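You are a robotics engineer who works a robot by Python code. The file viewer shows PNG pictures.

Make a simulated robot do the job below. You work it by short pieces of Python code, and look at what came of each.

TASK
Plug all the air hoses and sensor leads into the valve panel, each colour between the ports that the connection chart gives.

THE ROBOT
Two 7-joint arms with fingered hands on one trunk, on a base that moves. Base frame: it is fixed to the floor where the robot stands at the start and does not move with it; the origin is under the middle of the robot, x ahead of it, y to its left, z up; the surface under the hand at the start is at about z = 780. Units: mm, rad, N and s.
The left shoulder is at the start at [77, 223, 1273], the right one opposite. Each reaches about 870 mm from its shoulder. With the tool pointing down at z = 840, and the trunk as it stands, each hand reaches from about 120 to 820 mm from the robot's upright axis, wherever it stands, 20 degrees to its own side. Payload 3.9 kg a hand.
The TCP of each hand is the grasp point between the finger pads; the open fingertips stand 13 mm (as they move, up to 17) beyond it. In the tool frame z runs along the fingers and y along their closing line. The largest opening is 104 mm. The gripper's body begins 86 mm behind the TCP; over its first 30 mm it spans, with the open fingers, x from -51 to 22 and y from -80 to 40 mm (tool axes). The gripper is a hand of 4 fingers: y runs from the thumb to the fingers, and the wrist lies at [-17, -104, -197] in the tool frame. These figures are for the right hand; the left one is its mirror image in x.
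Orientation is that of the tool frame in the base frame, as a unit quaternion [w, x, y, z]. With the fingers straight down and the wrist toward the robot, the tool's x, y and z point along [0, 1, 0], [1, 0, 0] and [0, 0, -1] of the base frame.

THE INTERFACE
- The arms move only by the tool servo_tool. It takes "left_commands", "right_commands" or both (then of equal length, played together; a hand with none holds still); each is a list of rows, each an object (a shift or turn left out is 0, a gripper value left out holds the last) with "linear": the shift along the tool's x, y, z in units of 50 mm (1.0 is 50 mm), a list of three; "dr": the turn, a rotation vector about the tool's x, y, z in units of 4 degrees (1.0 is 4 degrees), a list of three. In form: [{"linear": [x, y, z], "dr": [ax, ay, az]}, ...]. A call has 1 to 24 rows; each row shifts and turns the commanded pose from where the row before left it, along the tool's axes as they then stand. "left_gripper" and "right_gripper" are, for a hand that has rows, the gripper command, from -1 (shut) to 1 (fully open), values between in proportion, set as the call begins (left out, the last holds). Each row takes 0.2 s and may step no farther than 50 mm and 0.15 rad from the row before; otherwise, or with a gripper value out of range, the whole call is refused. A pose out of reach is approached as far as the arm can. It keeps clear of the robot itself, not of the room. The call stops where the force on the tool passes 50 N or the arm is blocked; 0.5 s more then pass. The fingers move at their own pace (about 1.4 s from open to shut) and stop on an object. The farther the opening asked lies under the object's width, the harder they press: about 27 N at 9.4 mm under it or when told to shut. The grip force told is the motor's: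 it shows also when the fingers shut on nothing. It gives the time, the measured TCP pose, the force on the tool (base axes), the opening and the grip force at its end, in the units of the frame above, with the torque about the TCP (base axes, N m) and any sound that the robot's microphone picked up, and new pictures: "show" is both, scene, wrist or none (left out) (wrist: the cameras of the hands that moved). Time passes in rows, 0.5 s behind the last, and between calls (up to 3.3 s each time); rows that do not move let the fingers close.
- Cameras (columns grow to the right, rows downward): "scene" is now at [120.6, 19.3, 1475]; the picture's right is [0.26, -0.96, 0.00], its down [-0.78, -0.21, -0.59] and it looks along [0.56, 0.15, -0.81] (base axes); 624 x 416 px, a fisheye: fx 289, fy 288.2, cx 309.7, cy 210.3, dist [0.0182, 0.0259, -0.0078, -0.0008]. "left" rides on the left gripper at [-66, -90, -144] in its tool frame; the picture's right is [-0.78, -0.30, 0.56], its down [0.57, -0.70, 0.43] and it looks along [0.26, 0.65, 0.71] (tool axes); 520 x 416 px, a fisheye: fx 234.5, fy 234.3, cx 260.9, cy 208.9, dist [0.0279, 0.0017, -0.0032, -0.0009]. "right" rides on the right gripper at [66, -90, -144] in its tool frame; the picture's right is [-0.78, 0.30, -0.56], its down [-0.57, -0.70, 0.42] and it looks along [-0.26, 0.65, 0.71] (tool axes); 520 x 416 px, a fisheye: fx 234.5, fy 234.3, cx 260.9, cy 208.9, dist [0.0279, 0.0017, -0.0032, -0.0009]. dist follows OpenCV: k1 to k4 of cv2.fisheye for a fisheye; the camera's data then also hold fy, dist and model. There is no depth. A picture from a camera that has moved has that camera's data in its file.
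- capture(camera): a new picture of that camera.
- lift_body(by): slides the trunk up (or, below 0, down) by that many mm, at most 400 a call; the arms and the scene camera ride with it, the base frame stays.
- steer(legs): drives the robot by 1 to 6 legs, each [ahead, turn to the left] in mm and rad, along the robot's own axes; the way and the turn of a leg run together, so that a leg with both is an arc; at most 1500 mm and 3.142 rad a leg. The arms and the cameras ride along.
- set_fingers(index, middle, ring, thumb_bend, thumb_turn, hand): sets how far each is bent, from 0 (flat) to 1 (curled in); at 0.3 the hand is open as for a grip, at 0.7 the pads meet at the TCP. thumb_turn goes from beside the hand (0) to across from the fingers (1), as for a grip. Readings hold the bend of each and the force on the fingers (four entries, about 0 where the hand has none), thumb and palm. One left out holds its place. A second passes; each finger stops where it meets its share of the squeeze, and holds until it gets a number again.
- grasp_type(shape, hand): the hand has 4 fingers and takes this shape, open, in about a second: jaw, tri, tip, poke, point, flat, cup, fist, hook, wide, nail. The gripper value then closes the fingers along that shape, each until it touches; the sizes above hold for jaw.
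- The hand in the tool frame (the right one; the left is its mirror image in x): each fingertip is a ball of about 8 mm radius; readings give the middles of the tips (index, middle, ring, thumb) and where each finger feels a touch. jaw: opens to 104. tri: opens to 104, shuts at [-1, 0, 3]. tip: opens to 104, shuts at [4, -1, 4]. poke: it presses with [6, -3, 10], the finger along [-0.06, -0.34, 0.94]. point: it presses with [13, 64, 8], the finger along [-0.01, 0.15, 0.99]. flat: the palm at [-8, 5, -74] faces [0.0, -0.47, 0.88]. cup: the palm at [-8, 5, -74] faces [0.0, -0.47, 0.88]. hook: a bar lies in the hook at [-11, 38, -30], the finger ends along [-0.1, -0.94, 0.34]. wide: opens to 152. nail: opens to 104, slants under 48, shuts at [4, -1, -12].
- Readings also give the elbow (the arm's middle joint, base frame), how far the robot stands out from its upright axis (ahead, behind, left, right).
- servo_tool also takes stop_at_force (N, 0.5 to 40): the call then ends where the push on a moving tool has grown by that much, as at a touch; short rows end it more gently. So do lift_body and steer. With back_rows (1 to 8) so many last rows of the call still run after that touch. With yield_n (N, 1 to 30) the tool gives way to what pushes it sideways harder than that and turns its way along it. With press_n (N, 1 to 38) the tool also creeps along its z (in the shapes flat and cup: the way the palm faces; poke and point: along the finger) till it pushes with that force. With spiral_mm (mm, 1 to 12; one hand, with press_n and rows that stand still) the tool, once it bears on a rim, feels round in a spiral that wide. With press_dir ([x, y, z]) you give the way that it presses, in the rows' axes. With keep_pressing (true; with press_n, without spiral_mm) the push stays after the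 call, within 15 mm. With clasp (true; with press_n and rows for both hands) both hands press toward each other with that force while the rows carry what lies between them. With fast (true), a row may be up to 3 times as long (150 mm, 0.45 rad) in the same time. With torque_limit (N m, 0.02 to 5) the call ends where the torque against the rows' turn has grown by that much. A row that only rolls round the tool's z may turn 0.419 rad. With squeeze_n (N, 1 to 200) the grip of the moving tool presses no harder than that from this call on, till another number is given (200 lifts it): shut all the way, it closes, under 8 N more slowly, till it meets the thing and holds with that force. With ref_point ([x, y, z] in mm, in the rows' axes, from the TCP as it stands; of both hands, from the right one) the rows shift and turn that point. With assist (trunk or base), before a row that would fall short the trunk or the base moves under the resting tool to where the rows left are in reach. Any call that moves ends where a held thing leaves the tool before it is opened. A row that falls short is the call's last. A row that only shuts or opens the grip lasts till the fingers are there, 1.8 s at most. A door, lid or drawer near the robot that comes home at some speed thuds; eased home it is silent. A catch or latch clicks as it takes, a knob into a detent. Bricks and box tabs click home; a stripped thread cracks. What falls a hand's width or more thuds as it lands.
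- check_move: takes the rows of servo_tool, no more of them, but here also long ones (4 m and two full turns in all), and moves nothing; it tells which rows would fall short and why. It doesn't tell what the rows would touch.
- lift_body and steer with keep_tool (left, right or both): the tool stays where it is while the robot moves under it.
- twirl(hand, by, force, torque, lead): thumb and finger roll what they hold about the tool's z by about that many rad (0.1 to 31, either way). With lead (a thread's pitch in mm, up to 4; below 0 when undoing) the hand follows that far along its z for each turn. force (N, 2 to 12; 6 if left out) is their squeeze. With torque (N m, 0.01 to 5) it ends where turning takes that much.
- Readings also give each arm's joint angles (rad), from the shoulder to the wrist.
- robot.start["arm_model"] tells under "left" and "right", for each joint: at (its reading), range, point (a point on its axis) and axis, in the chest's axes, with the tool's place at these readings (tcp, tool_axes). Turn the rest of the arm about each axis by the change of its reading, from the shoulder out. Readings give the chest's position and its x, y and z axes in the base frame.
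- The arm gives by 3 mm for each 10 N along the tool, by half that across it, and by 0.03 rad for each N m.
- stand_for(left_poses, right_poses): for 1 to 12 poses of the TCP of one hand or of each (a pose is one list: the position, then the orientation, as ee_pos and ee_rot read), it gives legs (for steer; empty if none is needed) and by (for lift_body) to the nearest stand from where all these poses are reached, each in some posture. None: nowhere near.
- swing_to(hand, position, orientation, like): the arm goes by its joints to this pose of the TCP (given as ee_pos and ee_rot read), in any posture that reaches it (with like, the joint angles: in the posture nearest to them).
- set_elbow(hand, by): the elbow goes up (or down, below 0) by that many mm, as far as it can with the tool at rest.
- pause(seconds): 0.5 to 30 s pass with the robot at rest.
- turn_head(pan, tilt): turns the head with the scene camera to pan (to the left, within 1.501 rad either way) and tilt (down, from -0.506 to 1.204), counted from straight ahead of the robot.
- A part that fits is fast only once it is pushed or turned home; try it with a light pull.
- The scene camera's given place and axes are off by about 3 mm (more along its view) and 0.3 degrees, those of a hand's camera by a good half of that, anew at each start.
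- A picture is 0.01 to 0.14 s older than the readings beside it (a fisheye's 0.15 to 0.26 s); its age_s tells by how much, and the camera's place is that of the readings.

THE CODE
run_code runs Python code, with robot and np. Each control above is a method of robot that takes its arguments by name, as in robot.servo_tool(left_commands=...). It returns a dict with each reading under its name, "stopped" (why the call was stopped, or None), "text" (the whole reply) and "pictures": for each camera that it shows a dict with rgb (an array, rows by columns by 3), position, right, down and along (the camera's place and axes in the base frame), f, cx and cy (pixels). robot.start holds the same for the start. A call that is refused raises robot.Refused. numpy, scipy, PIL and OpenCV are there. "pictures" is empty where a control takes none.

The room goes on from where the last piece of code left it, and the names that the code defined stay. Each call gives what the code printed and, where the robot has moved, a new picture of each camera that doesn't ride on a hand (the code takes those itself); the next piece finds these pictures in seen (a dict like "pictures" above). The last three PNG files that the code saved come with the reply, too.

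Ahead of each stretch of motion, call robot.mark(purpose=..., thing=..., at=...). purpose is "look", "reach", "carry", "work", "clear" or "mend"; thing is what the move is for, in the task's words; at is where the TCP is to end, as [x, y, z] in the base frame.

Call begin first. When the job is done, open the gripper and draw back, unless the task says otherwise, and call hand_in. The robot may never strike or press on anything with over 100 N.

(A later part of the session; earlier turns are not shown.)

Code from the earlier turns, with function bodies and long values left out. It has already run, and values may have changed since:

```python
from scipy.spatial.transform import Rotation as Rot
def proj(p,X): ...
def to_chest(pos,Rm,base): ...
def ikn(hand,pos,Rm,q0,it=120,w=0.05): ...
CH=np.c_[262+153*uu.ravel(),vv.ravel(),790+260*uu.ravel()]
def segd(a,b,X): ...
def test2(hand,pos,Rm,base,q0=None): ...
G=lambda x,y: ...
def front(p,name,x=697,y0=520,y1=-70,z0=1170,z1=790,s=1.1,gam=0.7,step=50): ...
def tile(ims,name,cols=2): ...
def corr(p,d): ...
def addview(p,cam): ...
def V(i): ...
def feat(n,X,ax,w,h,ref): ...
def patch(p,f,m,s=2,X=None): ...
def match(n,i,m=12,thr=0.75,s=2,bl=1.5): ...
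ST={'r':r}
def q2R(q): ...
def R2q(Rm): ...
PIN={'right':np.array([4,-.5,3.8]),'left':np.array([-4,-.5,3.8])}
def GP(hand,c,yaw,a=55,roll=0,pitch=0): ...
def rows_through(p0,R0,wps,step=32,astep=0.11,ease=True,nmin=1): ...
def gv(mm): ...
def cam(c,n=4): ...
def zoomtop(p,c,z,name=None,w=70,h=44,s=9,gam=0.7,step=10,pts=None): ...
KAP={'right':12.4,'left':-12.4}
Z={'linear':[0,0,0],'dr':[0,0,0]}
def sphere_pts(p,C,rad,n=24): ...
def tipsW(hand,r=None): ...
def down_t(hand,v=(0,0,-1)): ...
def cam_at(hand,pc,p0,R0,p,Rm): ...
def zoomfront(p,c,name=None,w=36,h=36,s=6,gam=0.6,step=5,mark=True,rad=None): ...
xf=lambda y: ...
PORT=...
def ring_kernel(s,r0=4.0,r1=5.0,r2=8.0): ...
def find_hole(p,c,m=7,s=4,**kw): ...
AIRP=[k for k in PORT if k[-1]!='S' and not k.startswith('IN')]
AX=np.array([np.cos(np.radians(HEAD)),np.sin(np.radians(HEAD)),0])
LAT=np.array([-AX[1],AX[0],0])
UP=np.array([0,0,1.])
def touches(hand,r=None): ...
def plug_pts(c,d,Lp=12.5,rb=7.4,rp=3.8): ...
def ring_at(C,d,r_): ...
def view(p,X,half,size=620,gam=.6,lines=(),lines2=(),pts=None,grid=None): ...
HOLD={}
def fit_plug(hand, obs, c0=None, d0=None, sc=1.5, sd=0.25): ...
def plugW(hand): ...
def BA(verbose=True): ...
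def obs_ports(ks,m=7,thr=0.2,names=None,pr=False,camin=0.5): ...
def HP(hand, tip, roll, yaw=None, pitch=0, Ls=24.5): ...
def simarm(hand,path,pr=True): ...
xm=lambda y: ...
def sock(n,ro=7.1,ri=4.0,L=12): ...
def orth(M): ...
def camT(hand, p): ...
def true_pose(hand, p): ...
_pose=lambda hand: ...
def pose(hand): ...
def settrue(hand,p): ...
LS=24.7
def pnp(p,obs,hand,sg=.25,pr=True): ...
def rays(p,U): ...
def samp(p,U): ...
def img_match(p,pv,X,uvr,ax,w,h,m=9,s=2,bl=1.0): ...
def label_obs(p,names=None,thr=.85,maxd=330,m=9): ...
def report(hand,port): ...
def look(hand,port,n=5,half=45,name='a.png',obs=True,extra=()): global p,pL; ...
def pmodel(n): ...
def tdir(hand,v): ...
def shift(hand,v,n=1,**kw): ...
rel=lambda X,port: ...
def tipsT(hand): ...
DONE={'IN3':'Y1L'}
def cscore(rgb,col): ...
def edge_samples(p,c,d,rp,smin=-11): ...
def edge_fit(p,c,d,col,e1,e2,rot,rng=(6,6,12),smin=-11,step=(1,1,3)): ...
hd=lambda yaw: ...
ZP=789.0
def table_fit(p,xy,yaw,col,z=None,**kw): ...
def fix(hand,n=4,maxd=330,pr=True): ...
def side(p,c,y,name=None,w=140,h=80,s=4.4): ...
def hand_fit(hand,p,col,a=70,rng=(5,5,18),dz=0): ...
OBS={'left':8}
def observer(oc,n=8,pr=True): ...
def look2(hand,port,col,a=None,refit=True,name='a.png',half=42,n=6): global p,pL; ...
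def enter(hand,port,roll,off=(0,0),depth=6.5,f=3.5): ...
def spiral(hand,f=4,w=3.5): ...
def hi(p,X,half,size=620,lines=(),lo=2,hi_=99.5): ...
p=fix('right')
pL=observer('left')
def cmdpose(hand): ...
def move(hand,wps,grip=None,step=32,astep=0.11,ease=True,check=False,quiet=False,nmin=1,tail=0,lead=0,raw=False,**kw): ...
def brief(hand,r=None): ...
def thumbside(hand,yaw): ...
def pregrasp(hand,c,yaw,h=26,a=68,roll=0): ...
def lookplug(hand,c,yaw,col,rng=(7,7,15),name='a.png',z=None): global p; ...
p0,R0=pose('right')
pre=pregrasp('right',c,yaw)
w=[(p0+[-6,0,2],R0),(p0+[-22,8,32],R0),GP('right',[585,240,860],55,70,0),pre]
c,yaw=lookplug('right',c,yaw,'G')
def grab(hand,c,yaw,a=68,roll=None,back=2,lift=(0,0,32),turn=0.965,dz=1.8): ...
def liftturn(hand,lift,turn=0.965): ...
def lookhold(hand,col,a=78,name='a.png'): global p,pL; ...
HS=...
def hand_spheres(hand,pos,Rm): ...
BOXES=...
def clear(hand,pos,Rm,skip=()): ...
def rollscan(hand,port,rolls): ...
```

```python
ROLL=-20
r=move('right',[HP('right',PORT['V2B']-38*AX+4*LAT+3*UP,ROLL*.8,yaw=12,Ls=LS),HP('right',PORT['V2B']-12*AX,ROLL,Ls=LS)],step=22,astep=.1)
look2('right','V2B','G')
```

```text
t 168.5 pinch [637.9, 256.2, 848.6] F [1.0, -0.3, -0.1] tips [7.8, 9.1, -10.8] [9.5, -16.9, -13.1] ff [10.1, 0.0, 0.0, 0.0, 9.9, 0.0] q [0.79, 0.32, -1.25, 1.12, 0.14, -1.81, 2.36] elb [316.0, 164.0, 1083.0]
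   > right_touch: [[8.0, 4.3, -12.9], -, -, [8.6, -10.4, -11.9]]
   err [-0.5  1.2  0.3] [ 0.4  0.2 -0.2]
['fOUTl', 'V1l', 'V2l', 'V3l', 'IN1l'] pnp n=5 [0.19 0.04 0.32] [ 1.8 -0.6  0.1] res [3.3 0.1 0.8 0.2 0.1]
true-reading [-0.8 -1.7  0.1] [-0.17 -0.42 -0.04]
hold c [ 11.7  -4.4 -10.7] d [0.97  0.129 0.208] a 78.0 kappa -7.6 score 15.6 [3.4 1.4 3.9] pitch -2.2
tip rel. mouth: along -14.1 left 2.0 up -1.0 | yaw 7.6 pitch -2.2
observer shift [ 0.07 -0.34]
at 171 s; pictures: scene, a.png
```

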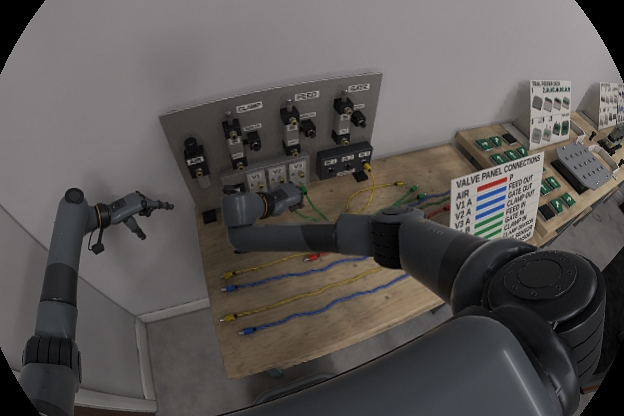

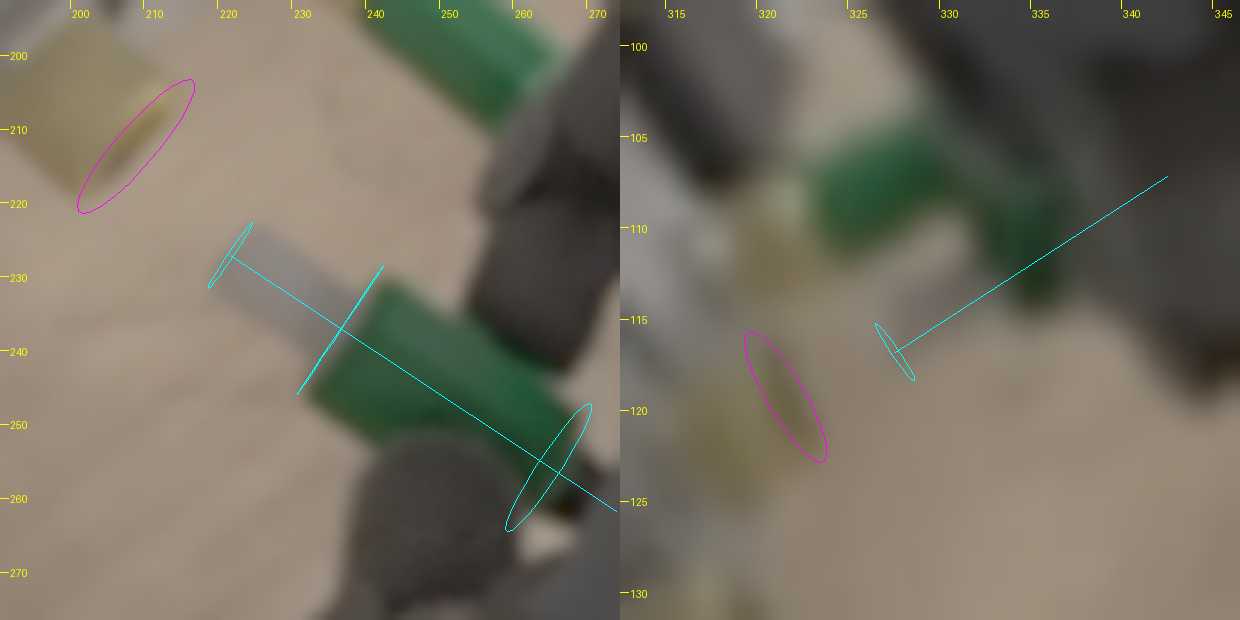

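```python
def fix(hand,n=4,maxd=330,pr=True):
    p=cam(hand,n); o=label_obs(p,maxd=maxd)
    for it in range(3):
        if not o: break
        q=pnp(p,o,hand,pr=False); e=np.array([np.abs(proj(q,a[0])-a[1]).max() for a in o])
        if e.max()>0.9 and len(o)>3: o.pop(int(e.argmax()))
        else: break
    if pr: print([a[2] for a in o],end=' ')
    if o: p=pnp(p,o,hand,pr=pr)
    settrue(hand,p); return p
p=fix('right',10); pL=observer('left',16); c,d=hand_fit('right',p,'G',78,rng=(4,4,12)); report('right','V2B')
axl=[np.array([PORT['V2B']+14*AX,PORT['V2B']-60*AX])]
tile([hi(p,PORT['V2B']-12*AX,36,lines=axl),hi(pL,PORT['V2B']-18*AX,16,lines=axl+[np.array([t-.5*UP,t+.5*UP]) for t in tipsT('right')]),view(p,PORT['V2B'],150,lines2=[pmodel(k)[0] for k in AIRP])],'a.png',3)
print([proj(pL,t).round(1) for t in tipsT('right')])
```

```text
['V1l', 'V2l', 'V3l', 'IN1l'] pnp n=4 [0.12 0.17 0.03] [ 1.6 -1.   0.5] res [0.1 0.4 0.  0.1]
true-reading [-0.9 -2.3  0.3] [-0.22 -0.09 -0.03]
observer shift [ 0.07 -0.32]
hold c [ 11.4  -4.1 -11. ] d [0.948 0.24  0.208] a 78.0 kappa -14.2 score 18.6 [ 3.1  1.  10.5] pitch -0.6
tip rel. mouth: along -14.2 left -1.6 up 0.3 | yaw 1.4 pitch -0.6
[array([336.6, 106.3]), array([340.7, 111.6])]
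at 180 s; pictures: a.png
```

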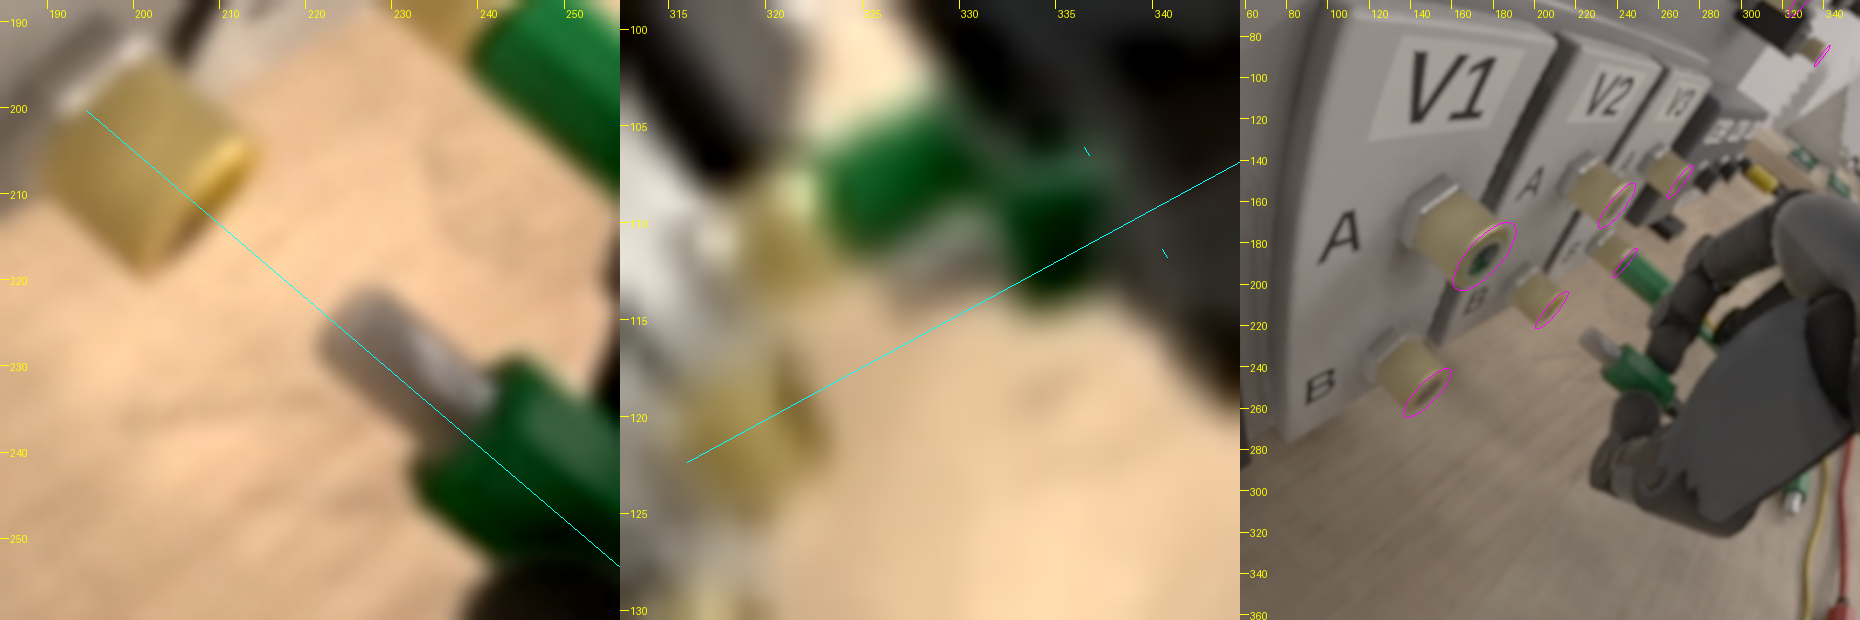

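```python
for k in range(3):
    r=robot.pause(seconds=0.5); ST['r']=r; print(r['time'],r['right_fingertips'][0],r['right_fingertips'][3],r['right_bend'],r['right_finger forces'][0])
look2('right','V2B','G')
```

```text
182.5 [7.8, 9.1, -10.8] [9.5, -16.9, -13.1] [0.75, 1.0, 1.0, 0.5, 0.94] 9.9
183.0 [7.8, 9.1, -10.8] [9.5, -16.9, -13.1] [0.75, 1.0, 1.0, 0.5, 0.94] 10.0
183.5 [7.8, 9.1, -10.8] [9.5, -16.9, -13.1] [0.75, 1.0, 1.0, 0.5, 0.94] 9.9
['V1l', 'V2l', 'V3l', 'IN1l'] pnp n=4 [0.12 0.16 0.01] [ 1.6 -0.9  0.4] res [0.1 0.4 0.2 0.2]
true-reading [-0.6 -1.8  0.2] [-0.09 -0.08 -0.12]
hold c [ 11.6  -4.1 -11. ] d [0.916 0.344 0.208] a 78.0 kappa -20.6 score 18.6 [ 2.9  0.6 16.8] pitch 1.1
tip rel. mouth: along -14.1 left -3.9 up 1.0 | yaw -4.6 pitch 1.1
observer shift [ 0.07 -0.33]
at 184 s; pictures: scene, a.png
```

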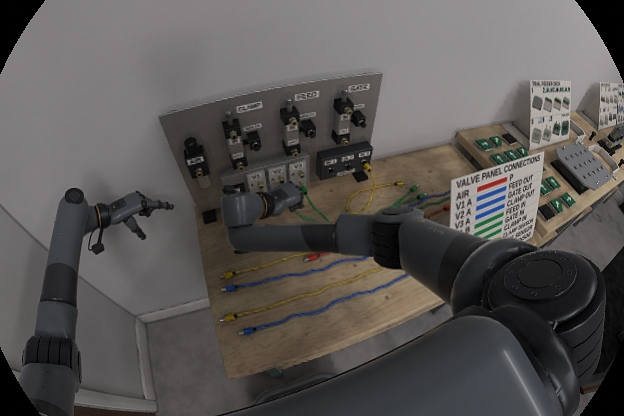

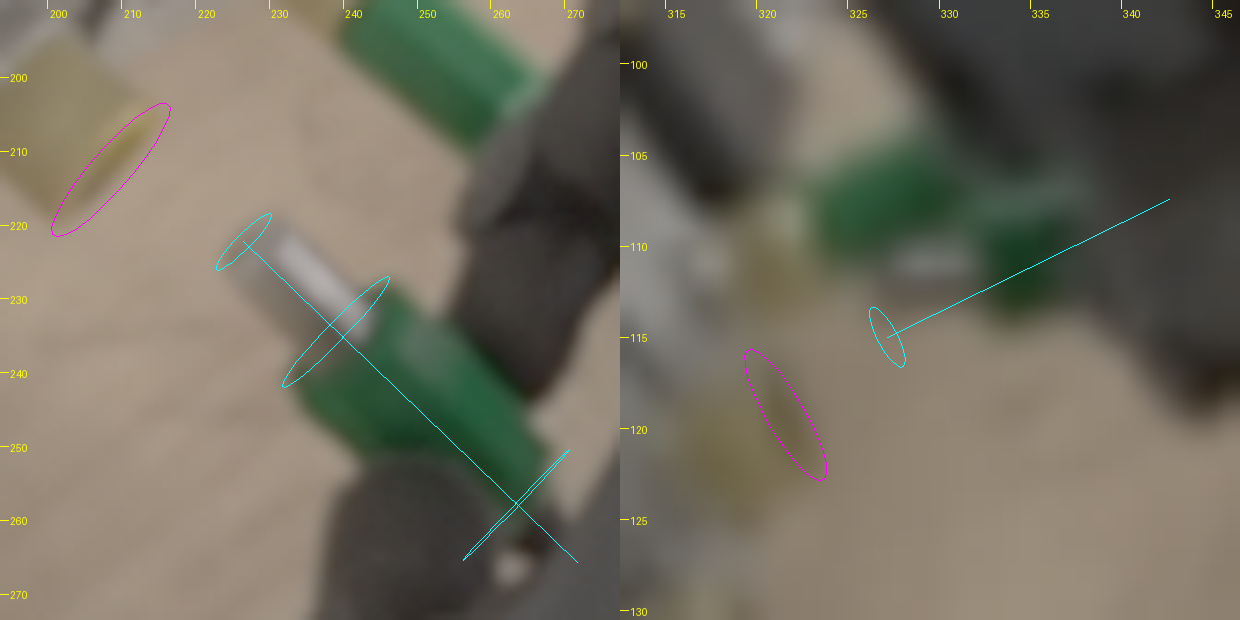

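```python
def pitch_fit(hand,p,col,kap,a0,rng=(2,2,15)):
    p0,R0=pose(hand); sg=1 if hand=='right' else -1; k=np.radians(kap); a=np.radians(a0)
    d=np.array([sg*np.sin(a)*np.cos(k),-np.sin(a)*np.sin(k),np.cos(a)]); ax=np.array([sg*np.sin(k),np.cos(k),0])
    ft=np.array(ST['r'][hand+'_fingertips']); pin=(ft[0]+ft[3])/2+[0,0,.6]; s0=(HOLD[hand][0]-pin)@HOLD[hand][1]
    c=p0+R0@(pin+s0*d); d=R0@d; v=c-p['position']; v/=np.linalg.norm(v); n=np.cross(d,v); n/=np.linalg.norm(n)
    c,d,sc,x=edge_fit(p,c,d,col,d,n,R0@ax,rng=rng,smin=-6,step=(2,1,5)); dt=R0.T@d
    print('pitchfit c',(R0.T@(c-p0)).round(1),'a %.1f score %.1f'%(np.degrees(np.arccos(dt[2])),sc),x.round(1),'world pitch %.1f'%np.degrees(np.arcsin(d[2])))
    return R0.T@(c-p0),dt,pin
robot.mark(purpose='work',thing='green plug into V2 B',at=[668,255,835])
pose_p=p
ct,dt,pin=pitch_fit('right',p,'G',-11,92)
p0,R0=pose('right'); tip=p0+R0@(ct+LS*dt); print('tip',rel(tip,'V2B'),'pinch',rel(p0+R0@pin,'V2B'))
tile([view(p,tip,42,lines=plug_pts(p0+R0@ct,R0@dt,Lp=LS-12)),view(pL,tip,16,lines=plug_pts(p0+R0@ct,R0@dt,Lp=LS-12)[1:])],'a.png')
```

```text
pitchfit c [ 11.6  -4.1 -10.9] a 91.1 score 18.5 [ 0.1  0.9 -0.9] world pitch 11.0
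tip [-14.7   1.5   5.2] pinch [-41.5  -3.    0.6]
at 184 s; pictures: a.png
```

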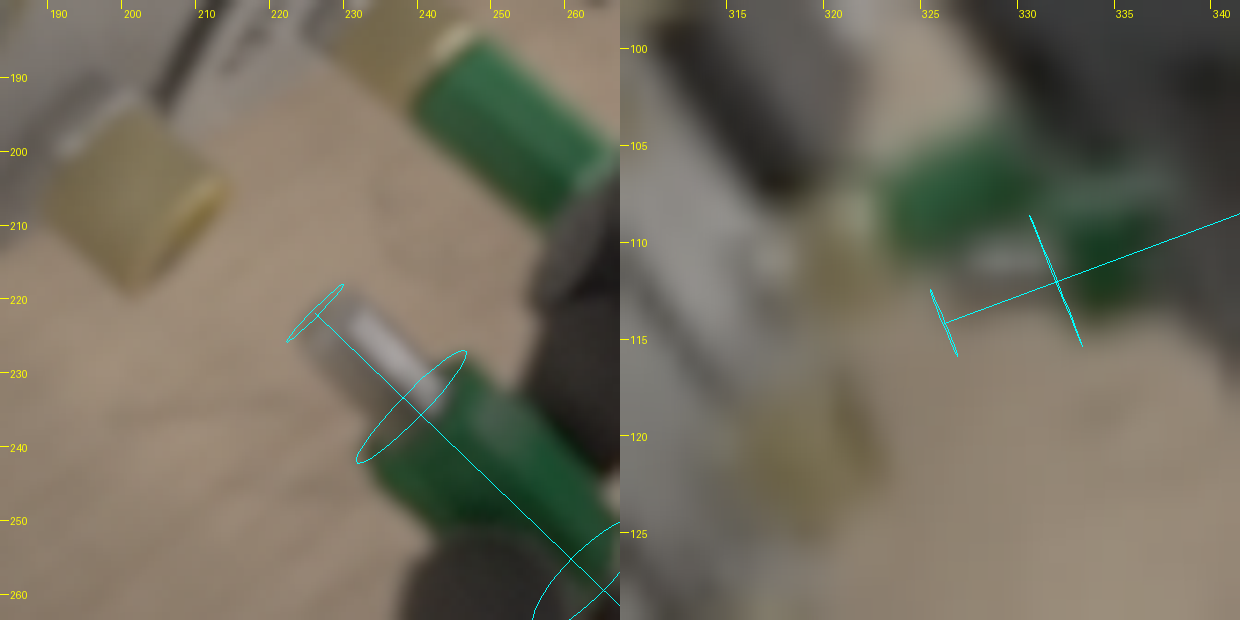

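```python
p=fix('right',12); pS=cam('scene',10); pL=observer('left',12); print(robot.capture(camera='left')['text'])
p0,R0=pose('right'); c=p0+R0@ct
q=dict(p); q['rgb']=np.clip(np.asarray(p['rgb'])*2.4,0,255)
tile([view(q,c+8*(R0@dt),26,gam=1),hi(pS,c+15*AX,14,lines=[np.array([PORT['V2B']+14*AX,PORT['V2B']-60*AX])]),hi(pL,c+15*AX,12)],'a.png',3)
```

```text
['V1l', 'V2l', 'V3l', 'IN1l'] pnp n=4 [0.12 0.16 0.01] [ 1.6 -0.9  0.4] res [0.1 0.4 0.2 0.2]
true-reading [-0.6 -1.8  0.2] [-0.1  -0.08 -0.12]
observer shift [ 0.07 -0.33]
taken
at 184 s; pictures: a.png
```

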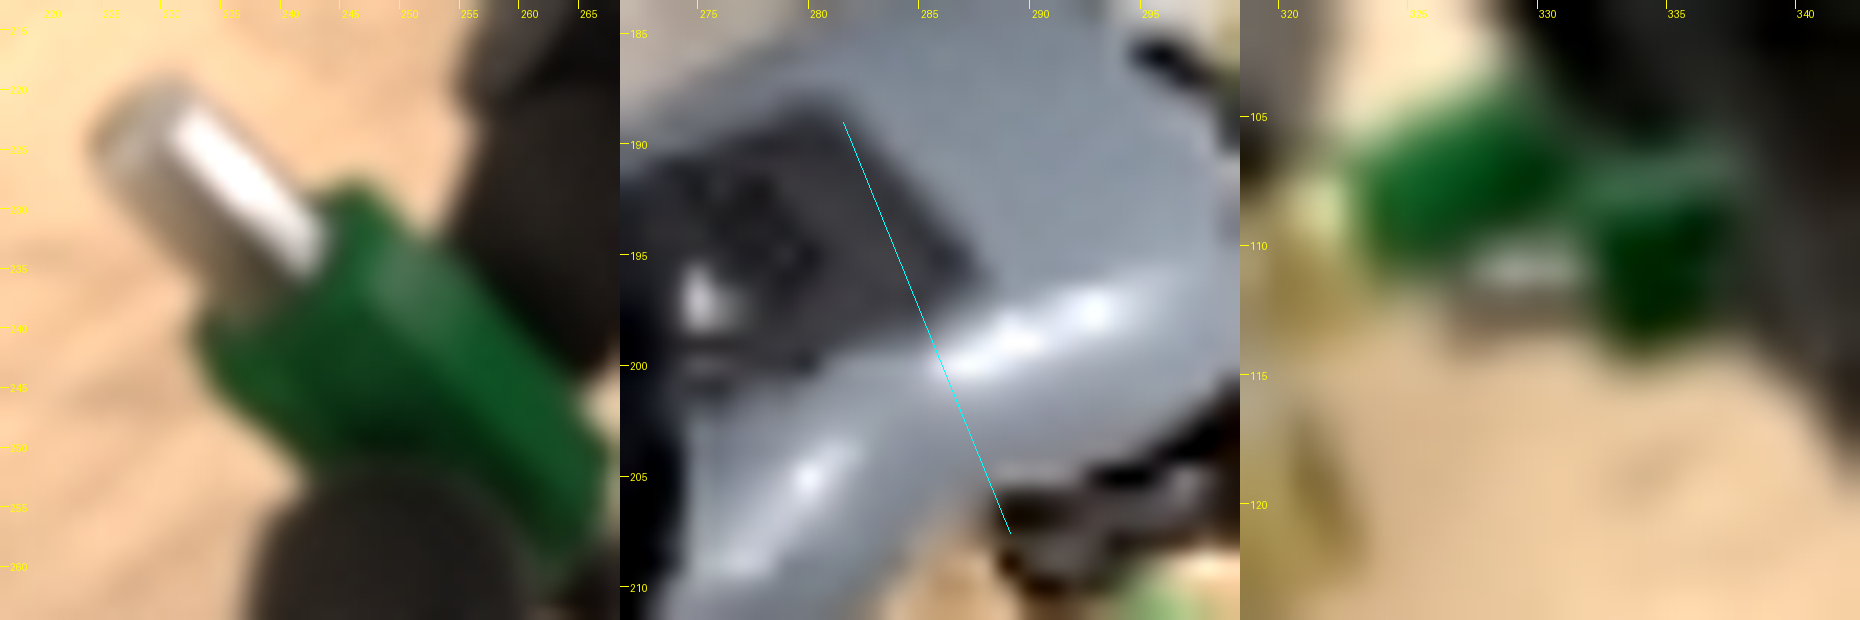

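```python
old=HOLD['right']
fit_plug('right',[(p,LS,(227.8,222.7),.4),(p,11.8,(239.5,235.3),.5),(p,-11.8,(263,256.5),1.2),(pL,LS,(326.8,112.3),.5),(pL,11.8,(332.3,111.2),.5)],c0=pin+[0,0,0],d0=np.array([.95,.18,-.2]),sc=1.2,sd=.12)
report('right','V2B'); c,d=plugW('right'); print('pinch',rel(p0+R0@pin,'V2B'),'centre',rel(c,'V2B'))
tile([view(q,c+8*d,26,gam=1,lines=plug_pts(c,d,Lp=LS-12)),hi(pL,c+15*AX,12,lines=plug_pts(c,d,Lp=LS-12)[1:])],'a.png')
```

```text
c_tool [ 11.5  -4.2 -11.2] d_tool [ 0.979  0.083 -0.186] a 100.7 kappa -4.9 | world c [642.8 257.8 847.9] yaw 16.0 pitch-up 18.2 res [0.6, -0.4, 0.4, 0.2, -0.8, 0.1, -0.0, -0.3, -0.0, 1.8, 0.2, -0.9, 0.1, -1.5, 1.7, -0.5, 0.4]
tip rel. mouth: along -16.6 left 5.2 up 8.4 | yaw 17.5 pitch 18.2
pinch [-41.5  -3.    0.6] centre [-38.9  -1.8   0.7]
at 184 s; pictures: a.png
```

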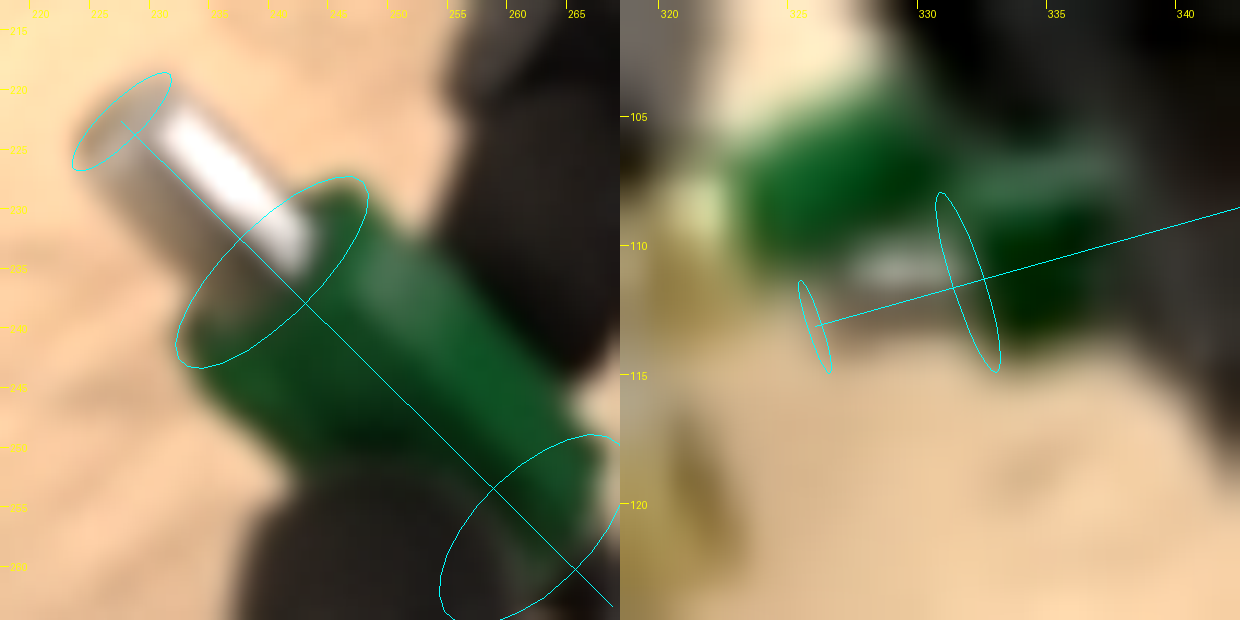

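```python
p0,R0=pose('right'); c,d=plugW('right'); tip=c+LS*d; pw=p0+R0@pin; Lr=np.linalg.norm(tip-pw)
M=PORT['V2B']
def at_pinch(X): return (X-R0@pin,R0)
w=[at_pinch(M-Lr*d-4*AX),at_pinch(M-Lr*d-0*AX)]
r=move('right',w,step=4,ease=False,quiet=True)
p=cam('right',1); im1=hi(p,M-8*AX,30,size=520)
w=[]
for f in (.66,.33,0):
    dd=f*d+(1-f)*AX; dd/=np.linalg.norm(dd); w.append(at_pinch(M-Lr*dd+(2.5+1*(1-f))*AX))
r=move('right',w,step=2,ease=False,tail=2,raw=True)
p=fix('right',3); pL=observer('left',6); print([rel(t,'V2B') for t in tipsT('right')])
tile([im1,hi(p,M-8*AX,30,size=520),hi(pL,M-10*AX,12,size=520,lines=[np.array([M+14*AX,M-60*AX])])],'a.png',3)
```

```text
t 186.8 pinch [653.9, 252.7, 845.6] F [-5.55, -3.47, -2.09] tips [7.8, 9.1, -10.8] [9.5, -16.9, -13.1] ff [11.3, 0.0, 0.0, 0.1, 9.0, 0.0] q [0.83, 0.28, -1.25, 1.0, 0.15, -1.75, 2.35] elb [323.0, 177.0, 1090.0]
   > right_touch: [[8.2, 3.7, -11.2], -, -, [8.9, -11.3, -12.1]]
   err [-0.8 -4.  -2.7] [-0.1 -0.1 -0.3]
['V1l', 'V2l', 'IN1l'] pnp n=3 [ 0.12  0.16 -0.01] [2.3 0.3 1. ] res [0.1 0.7 0.1]
true-reading [-0.7 -1.7  0.2] [-0.2   0.16  0.02]
observer shift [-0.21  0.2 ]
[array([-22.5, -17.9,   1.1]), array([-28.1,   6.8,  -5.2])]
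at 187 s; pictures: scene, a.png
```

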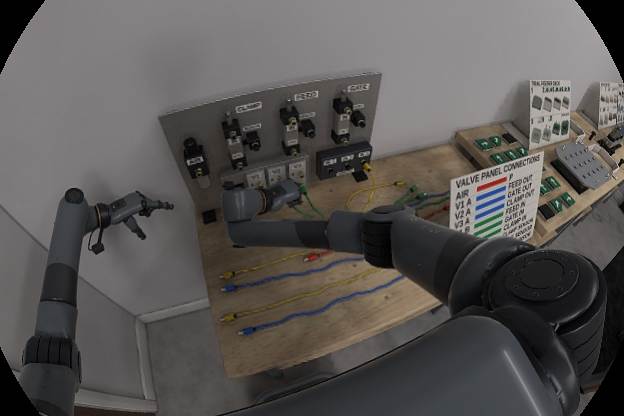

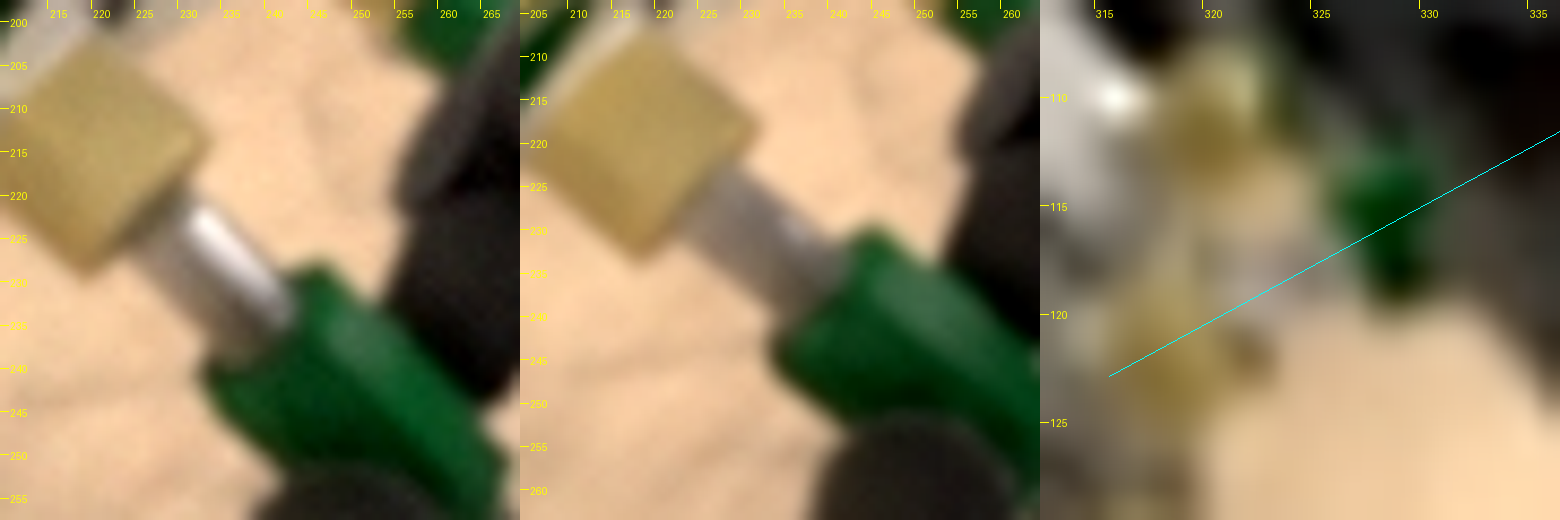

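```python
import inspect
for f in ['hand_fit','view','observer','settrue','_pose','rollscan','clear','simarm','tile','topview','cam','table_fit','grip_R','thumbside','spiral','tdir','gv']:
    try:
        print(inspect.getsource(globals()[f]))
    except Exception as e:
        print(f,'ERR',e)
brief('right')
print(HOLD, ROLL, DONE, PIN, KAP)
look2('right','V2B','G',refit=False)
print([rel(t,'V2B') for t in tipsW('right')])
```

```text
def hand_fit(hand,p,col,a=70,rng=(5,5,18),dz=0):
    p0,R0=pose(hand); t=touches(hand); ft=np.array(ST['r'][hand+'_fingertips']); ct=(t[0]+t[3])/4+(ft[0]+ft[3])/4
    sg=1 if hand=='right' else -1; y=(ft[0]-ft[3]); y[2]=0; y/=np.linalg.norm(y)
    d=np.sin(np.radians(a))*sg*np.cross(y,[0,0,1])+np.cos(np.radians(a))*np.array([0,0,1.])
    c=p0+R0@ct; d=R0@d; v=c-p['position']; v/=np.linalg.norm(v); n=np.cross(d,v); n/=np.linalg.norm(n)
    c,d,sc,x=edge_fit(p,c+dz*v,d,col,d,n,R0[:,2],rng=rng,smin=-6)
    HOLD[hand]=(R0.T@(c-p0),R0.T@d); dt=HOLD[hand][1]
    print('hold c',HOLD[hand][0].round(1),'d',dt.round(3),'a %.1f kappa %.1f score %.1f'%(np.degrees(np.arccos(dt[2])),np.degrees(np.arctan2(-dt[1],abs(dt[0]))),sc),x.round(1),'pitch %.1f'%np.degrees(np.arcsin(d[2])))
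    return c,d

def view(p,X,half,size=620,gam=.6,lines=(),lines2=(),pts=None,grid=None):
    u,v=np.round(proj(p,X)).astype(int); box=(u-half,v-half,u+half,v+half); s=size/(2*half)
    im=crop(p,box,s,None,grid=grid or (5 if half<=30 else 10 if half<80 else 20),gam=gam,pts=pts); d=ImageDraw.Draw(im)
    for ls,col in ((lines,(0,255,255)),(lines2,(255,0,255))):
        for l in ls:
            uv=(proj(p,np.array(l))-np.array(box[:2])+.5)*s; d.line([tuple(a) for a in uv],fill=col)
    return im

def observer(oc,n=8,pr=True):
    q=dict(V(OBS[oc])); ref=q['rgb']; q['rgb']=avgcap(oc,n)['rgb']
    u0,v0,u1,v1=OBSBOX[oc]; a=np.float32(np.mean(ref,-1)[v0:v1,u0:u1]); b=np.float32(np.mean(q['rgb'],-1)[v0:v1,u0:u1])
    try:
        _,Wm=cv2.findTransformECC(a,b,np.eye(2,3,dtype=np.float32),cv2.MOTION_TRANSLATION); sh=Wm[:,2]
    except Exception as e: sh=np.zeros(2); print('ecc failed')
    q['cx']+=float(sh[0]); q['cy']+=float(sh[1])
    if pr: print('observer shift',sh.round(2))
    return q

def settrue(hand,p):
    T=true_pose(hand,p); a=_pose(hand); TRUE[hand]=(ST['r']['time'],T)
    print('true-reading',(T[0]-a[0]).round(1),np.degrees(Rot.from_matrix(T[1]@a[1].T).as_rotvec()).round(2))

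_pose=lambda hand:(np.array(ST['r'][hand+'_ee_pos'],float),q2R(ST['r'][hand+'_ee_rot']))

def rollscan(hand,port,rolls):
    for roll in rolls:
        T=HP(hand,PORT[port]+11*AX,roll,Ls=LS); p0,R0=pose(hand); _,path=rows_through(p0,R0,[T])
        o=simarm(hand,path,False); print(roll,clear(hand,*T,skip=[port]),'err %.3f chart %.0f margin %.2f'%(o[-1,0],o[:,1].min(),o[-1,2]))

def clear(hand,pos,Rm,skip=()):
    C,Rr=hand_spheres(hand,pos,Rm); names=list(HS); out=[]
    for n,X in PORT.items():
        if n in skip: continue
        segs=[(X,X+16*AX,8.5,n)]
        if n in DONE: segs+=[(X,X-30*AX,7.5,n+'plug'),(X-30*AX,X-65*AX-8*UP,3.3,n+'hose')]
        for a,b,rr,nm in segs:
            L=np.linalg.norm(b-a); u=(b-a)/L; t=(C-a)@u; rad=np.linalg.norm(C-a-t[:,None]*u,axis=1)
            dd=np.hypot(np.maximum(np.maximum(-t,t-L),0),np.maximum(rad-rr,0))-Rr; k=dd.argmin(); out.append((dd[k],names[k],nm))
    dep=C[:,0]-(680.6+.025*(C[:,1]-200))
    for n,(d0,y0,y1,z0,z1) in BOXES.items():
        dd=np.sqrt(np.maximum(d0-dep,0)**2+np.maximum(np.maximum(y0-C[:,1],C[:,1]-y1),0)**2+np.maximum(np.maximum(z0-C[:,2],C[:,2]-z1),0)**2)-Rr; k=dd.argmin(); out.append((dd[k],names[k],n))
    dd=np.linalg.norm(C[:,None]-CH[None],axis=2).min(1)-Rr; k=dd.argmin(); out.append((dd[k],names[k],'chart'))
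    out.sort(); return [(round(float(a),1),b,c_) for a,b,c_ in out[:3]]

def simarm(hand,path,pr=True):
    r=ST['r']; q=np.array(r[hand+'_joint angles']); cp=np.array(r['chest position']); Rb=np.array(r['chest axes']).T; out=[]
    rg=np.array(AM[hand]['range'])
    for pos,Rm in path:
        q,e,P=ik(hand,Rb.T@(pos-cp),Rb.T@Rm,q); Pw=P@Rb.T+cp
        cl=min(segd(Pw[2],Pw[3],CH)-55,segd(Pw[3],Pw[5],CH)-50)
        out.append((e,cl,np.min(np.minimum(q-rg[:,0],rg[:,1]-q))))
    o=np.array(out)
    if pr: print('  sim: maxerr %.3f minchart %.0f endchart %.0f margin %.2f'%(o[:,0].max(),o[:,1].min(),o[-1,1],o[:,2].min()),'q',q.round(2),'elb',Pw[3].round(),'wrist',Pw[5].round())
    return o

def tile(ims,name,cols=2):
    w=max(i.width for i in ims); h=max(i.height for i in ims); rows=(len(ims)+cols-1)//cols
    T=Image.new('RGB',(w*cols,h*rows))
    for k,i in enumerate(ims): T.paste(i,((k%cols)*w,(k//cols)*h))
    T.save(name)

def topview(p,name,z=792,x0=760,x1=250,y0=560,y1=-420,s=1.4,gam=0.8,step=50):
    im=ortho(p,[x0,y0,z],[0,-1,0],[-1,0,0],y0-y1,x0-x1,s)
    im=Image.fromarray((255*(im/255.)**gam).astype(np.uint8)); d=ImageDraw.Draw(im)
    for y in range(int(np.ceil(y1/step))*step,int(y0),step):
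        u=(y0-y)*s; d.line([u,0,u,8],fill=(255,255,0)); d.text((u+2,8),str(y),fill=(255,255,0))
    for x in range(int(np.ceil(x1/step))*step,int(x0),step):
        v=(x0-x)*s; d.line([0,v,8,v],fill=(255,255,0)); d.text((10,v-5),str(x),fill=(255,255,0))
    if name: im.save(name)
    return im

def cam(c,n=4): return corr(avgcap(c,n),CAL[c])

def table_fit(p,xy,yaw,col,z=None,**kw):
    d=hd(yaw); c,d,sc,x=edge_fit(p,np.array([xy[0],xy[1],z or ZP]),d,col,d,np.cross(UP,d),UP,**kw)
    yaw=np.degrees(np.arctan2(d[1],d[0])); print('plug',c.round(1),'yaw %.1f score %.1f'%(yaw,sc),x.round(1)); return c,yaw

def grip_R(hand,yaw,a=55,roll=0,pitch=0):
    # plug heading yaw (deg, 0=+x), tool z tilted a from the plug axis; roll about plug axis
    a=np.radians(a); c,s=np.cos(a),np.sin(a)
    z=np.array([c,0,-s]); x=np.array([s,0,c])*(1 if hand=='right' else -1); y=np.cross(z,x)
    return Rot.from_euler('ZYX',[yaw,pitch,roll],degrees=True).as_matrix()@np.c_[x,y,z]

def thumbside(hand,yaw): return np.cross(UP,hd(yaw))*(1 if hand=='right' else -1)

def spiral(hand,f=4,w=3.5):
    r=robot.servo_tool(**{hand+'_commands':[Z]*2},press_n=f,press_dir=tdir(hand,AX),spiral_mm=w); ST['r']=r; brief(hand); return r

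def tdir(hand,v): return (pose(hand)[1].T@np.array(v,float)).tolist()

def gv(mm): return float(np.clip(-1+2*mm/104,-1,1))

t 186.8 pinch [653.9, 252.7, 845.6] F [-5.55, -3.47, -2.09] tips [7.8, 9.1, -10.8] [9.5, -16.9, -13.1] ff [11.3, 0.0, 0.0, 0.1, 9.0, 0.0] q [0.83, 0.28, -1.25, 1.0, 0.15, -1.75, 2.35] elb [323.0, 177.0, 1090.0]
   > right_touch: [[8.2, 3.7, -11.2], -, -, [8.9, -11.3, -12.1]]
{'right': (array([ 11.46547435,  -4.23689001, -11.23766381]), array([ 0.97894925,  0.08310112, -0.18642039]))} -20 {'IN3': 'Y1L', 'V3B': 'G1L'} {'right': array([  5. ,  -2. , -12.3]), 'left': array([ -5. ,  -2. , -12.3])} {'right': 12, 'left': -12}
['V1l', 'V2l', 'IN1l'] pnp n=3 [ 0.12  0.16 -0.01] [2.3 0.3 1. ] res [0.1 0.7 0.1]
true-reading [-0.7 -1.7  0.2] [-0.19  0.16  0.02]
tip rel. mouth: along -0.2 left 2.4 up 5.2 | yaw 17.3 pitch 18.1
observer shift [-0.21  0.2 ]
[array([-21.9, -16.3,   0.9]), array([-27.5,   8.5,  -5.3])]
at 187 s; pictures: a.png
```

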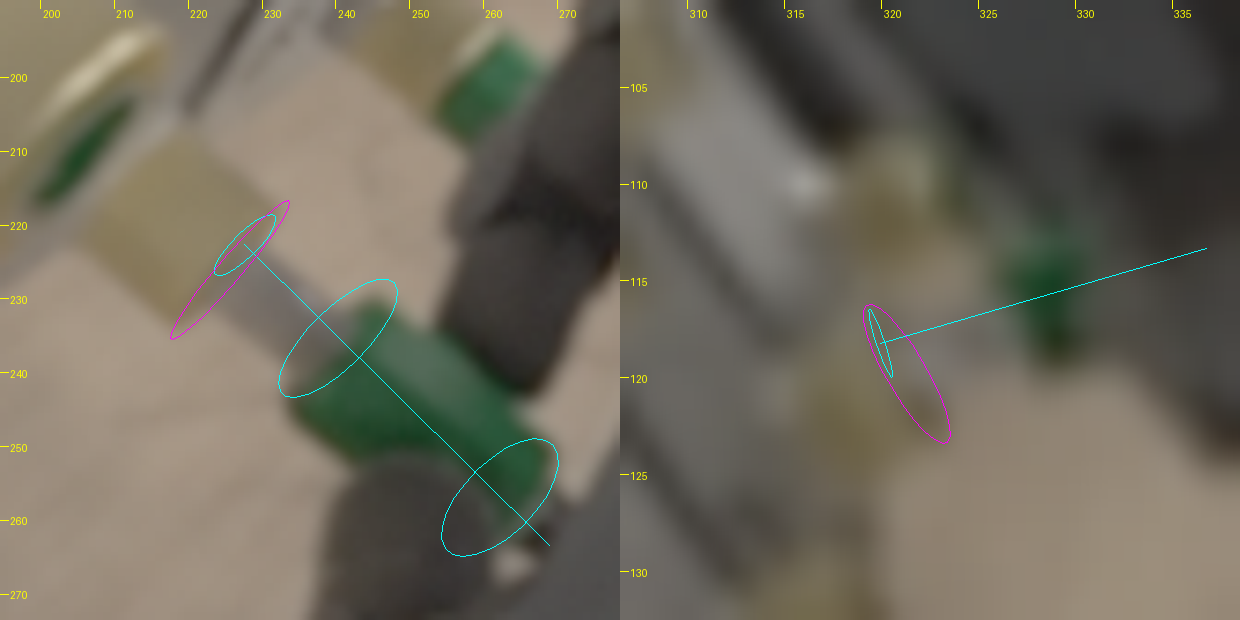

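```python
robot.mark(purpose='work',thing='green hose plug into V2B',at=(pose('right')[0]+8*AX).round().tolist())
r=shift('right',4*LAT+2.5*UP+1*AX,2)
print([rel(t,'V2B') for t in tipsW('right')])
r=shift('right',10*AX+1.5*UP,5,stop_at_force=6)
look2('right','V2B','G',a=82)
print([rel(t,'V2B') for t in tipsW('right')])
```

```text
t 187.7 pinch [653.8, 257.8, 847.2] F [-5.7, -2.5, -0.8] tips [8.0, 8.0, -11.0] [9.1, -16.2, -12.9] ff [10.9, 0.1, 0.0, 0.0, 8.0, 0.1] q [0.83, 0.27, -1.25, 1.0, 0.15, -1.76, 2.34] elb [321.0, 182.0, 1088.0]
   > right_touch: [[9.5, 5.2, -10.0], -, -, [8.6, -10.4, -11.7]]
[array([-22.2, -10. ,   2.4]), array([-27.9,  12.8,  -3.6])]
t 189.3 pinch [665.4, 261.1, 851.4] F [-2.8, 0.7, 1.0] tips [8.0, 6.5, -12.1] [10.1, -15.8, -12.7] ff [8.3, 0.0, 0.0, 0.0, 8.0, 0.0] q [0.86, 0.25, -1.25, 0.94, 0.16, -1.74, 2.33] elb [326.0, 186.0, 1092.0]
   > right_touch: [[7.4, 3.9, -11.1], -, -, [10.0, -9.9, -12.9]]
['fOUTl', 'Pl', 'IN1l'] pnp n=3 [-0.   -0.02  0.45] [ 2.6 -0.4  1.2] res [6.2 0.  0.3]
true-reading [ 0.8 -2.4  1. ] [ 0.02 -0.26 -0.31]
hold c [  5.1  -4.1 -12.8] d [0.963 0.23  0.139] a 82.0 kappa -13.4 score 14.6 [-3.8 -0.   8. ] pitch 3.7
tip rel. mouth: along 8.5 left 3.1 up 6.4 | yaw 3.1 pitch 3.7
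observer shift [ 0.21 -0.11]
[array([-11.3,  -4.7,   7.1]), array([-15.4,  16.3,   0.6])]
at 189 s; pictures: scene, a.png
```

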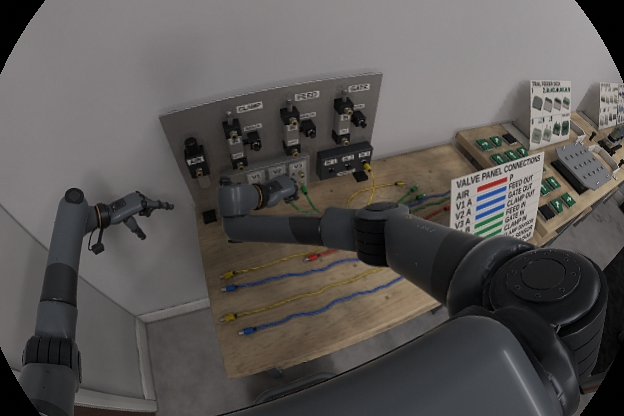

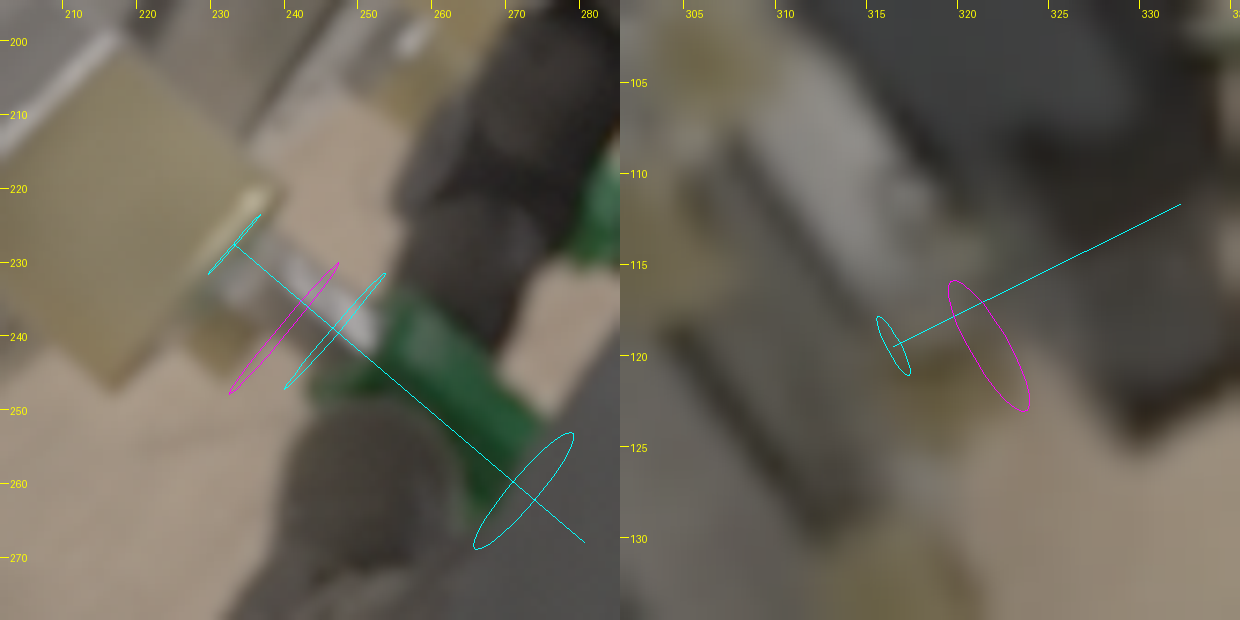

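```python
p=cam('right',6); pL=observer('left')
c,d=plugW('right')
ims=[view(p,c+15*d,100,lines=[np.array([c-12*d,c+LS*d])],lines2=pmodel('V2B')+pmodel('V1B')+pmodel('V2A'),gam=.5),view(pL,c+18*d,36,lines=[np.array([c-12*d,c+LS*d])],lines2=pmodel('V2B')[:1]+pmodel('V1B')[:1]+pmodel('V2A')[:1],gam=.5)]
tile(ims,'a.png')
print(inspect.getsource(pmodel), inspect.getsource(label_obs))
print(p['position'],rel(p['position'],'V2B'))
```

```text
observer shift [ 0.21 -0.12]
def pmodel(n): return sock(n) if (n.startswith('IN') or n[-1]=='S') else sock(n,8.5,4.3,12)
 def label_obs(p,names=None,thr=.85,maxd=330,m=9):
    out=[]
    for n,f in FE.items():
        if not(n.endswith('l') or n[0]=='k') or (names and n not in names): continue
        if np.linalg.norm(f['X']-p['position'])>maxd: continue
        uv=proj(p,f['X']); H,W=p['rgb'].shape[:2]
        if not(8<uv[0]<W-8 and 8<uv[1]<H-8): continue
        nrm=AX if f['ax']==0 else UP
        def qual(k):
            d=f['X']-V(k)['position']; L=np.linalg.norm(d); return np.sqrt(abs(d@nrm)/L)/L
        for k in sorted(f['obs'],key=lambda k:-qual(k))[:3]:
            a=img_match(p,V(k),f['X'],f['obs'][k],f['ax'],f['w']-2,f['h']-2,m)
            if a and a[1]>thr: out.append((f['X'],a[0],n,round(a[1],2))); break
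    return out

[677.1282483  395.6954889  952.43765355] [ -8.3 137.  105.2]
at 189 s; pictures: a.png
```

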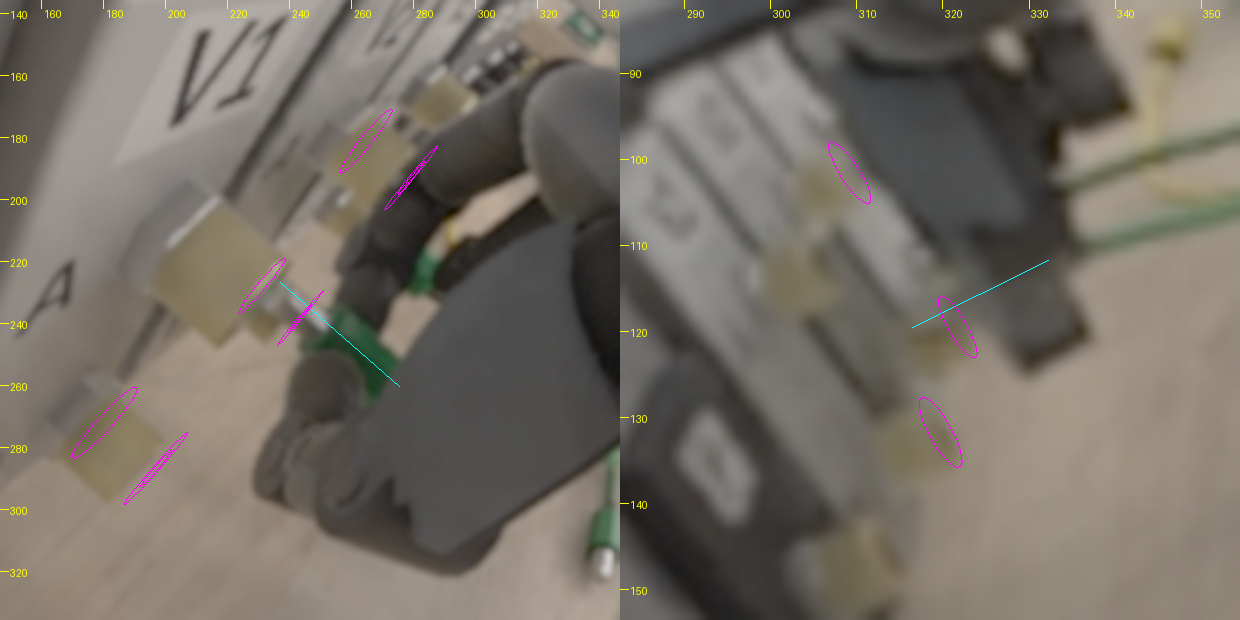

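```python
robot.mark(purpose='mend',thing='green hose plug at V2B',at=(pose('right')[0]-18*AX).round().tolist())
r=shift('right',-19*AX-2*UP-2*LAT,2)
look2('right','V2B','G',a=92,n=4)
print([rel(t,'V2B') for t in tipsW('right')])
```

```text
t 190.0 pinch [646.6, 257.7, 849.0] F [-0.1, -0.1, -0.5] tips [8.0, 6.5, -12.1] [10.1, -15.8, -12.7] ff [8.3, 0.0, 0.0, 0.1, 7.8, 0.0] q [0.82, 0.3, -1.26, 1.06, 0.15, -1.78, 2.36] elb [319.0, 172.0, 1090.0]
   > right_touch: [[8.1, 4.2, -10.7], -, -, [9.5, -9.9, -12.6]]
['V1l', 'V2l', 'IN1l'] pnp n=3 [ 0.06  0.07 -0.  ] [ 0.9 -0.7  0.7] res [0.1 0.6 0.1]
true-reading [ 0.8 -1.4  1.1] [-0.12 -0.03  0.07]
hold c [  3.8  -4.  -12. ] d [ 0.994  0.103 -0.035] a 92.0 kappa -5.9 score 15.1 [-5.1 -0.3  0.5] pitch 10.5
tip rel. mouth: along -12.4 left 3.9 up 6.3 | yaw 13.6 pitch 10.5
observer shift [ 0.11 -0.07]
[array([-30.1,  -8.6,   4.7]), array([-34.1,  12.4,  -1.8])]
at 190 s; pictures: scene, a.png
```

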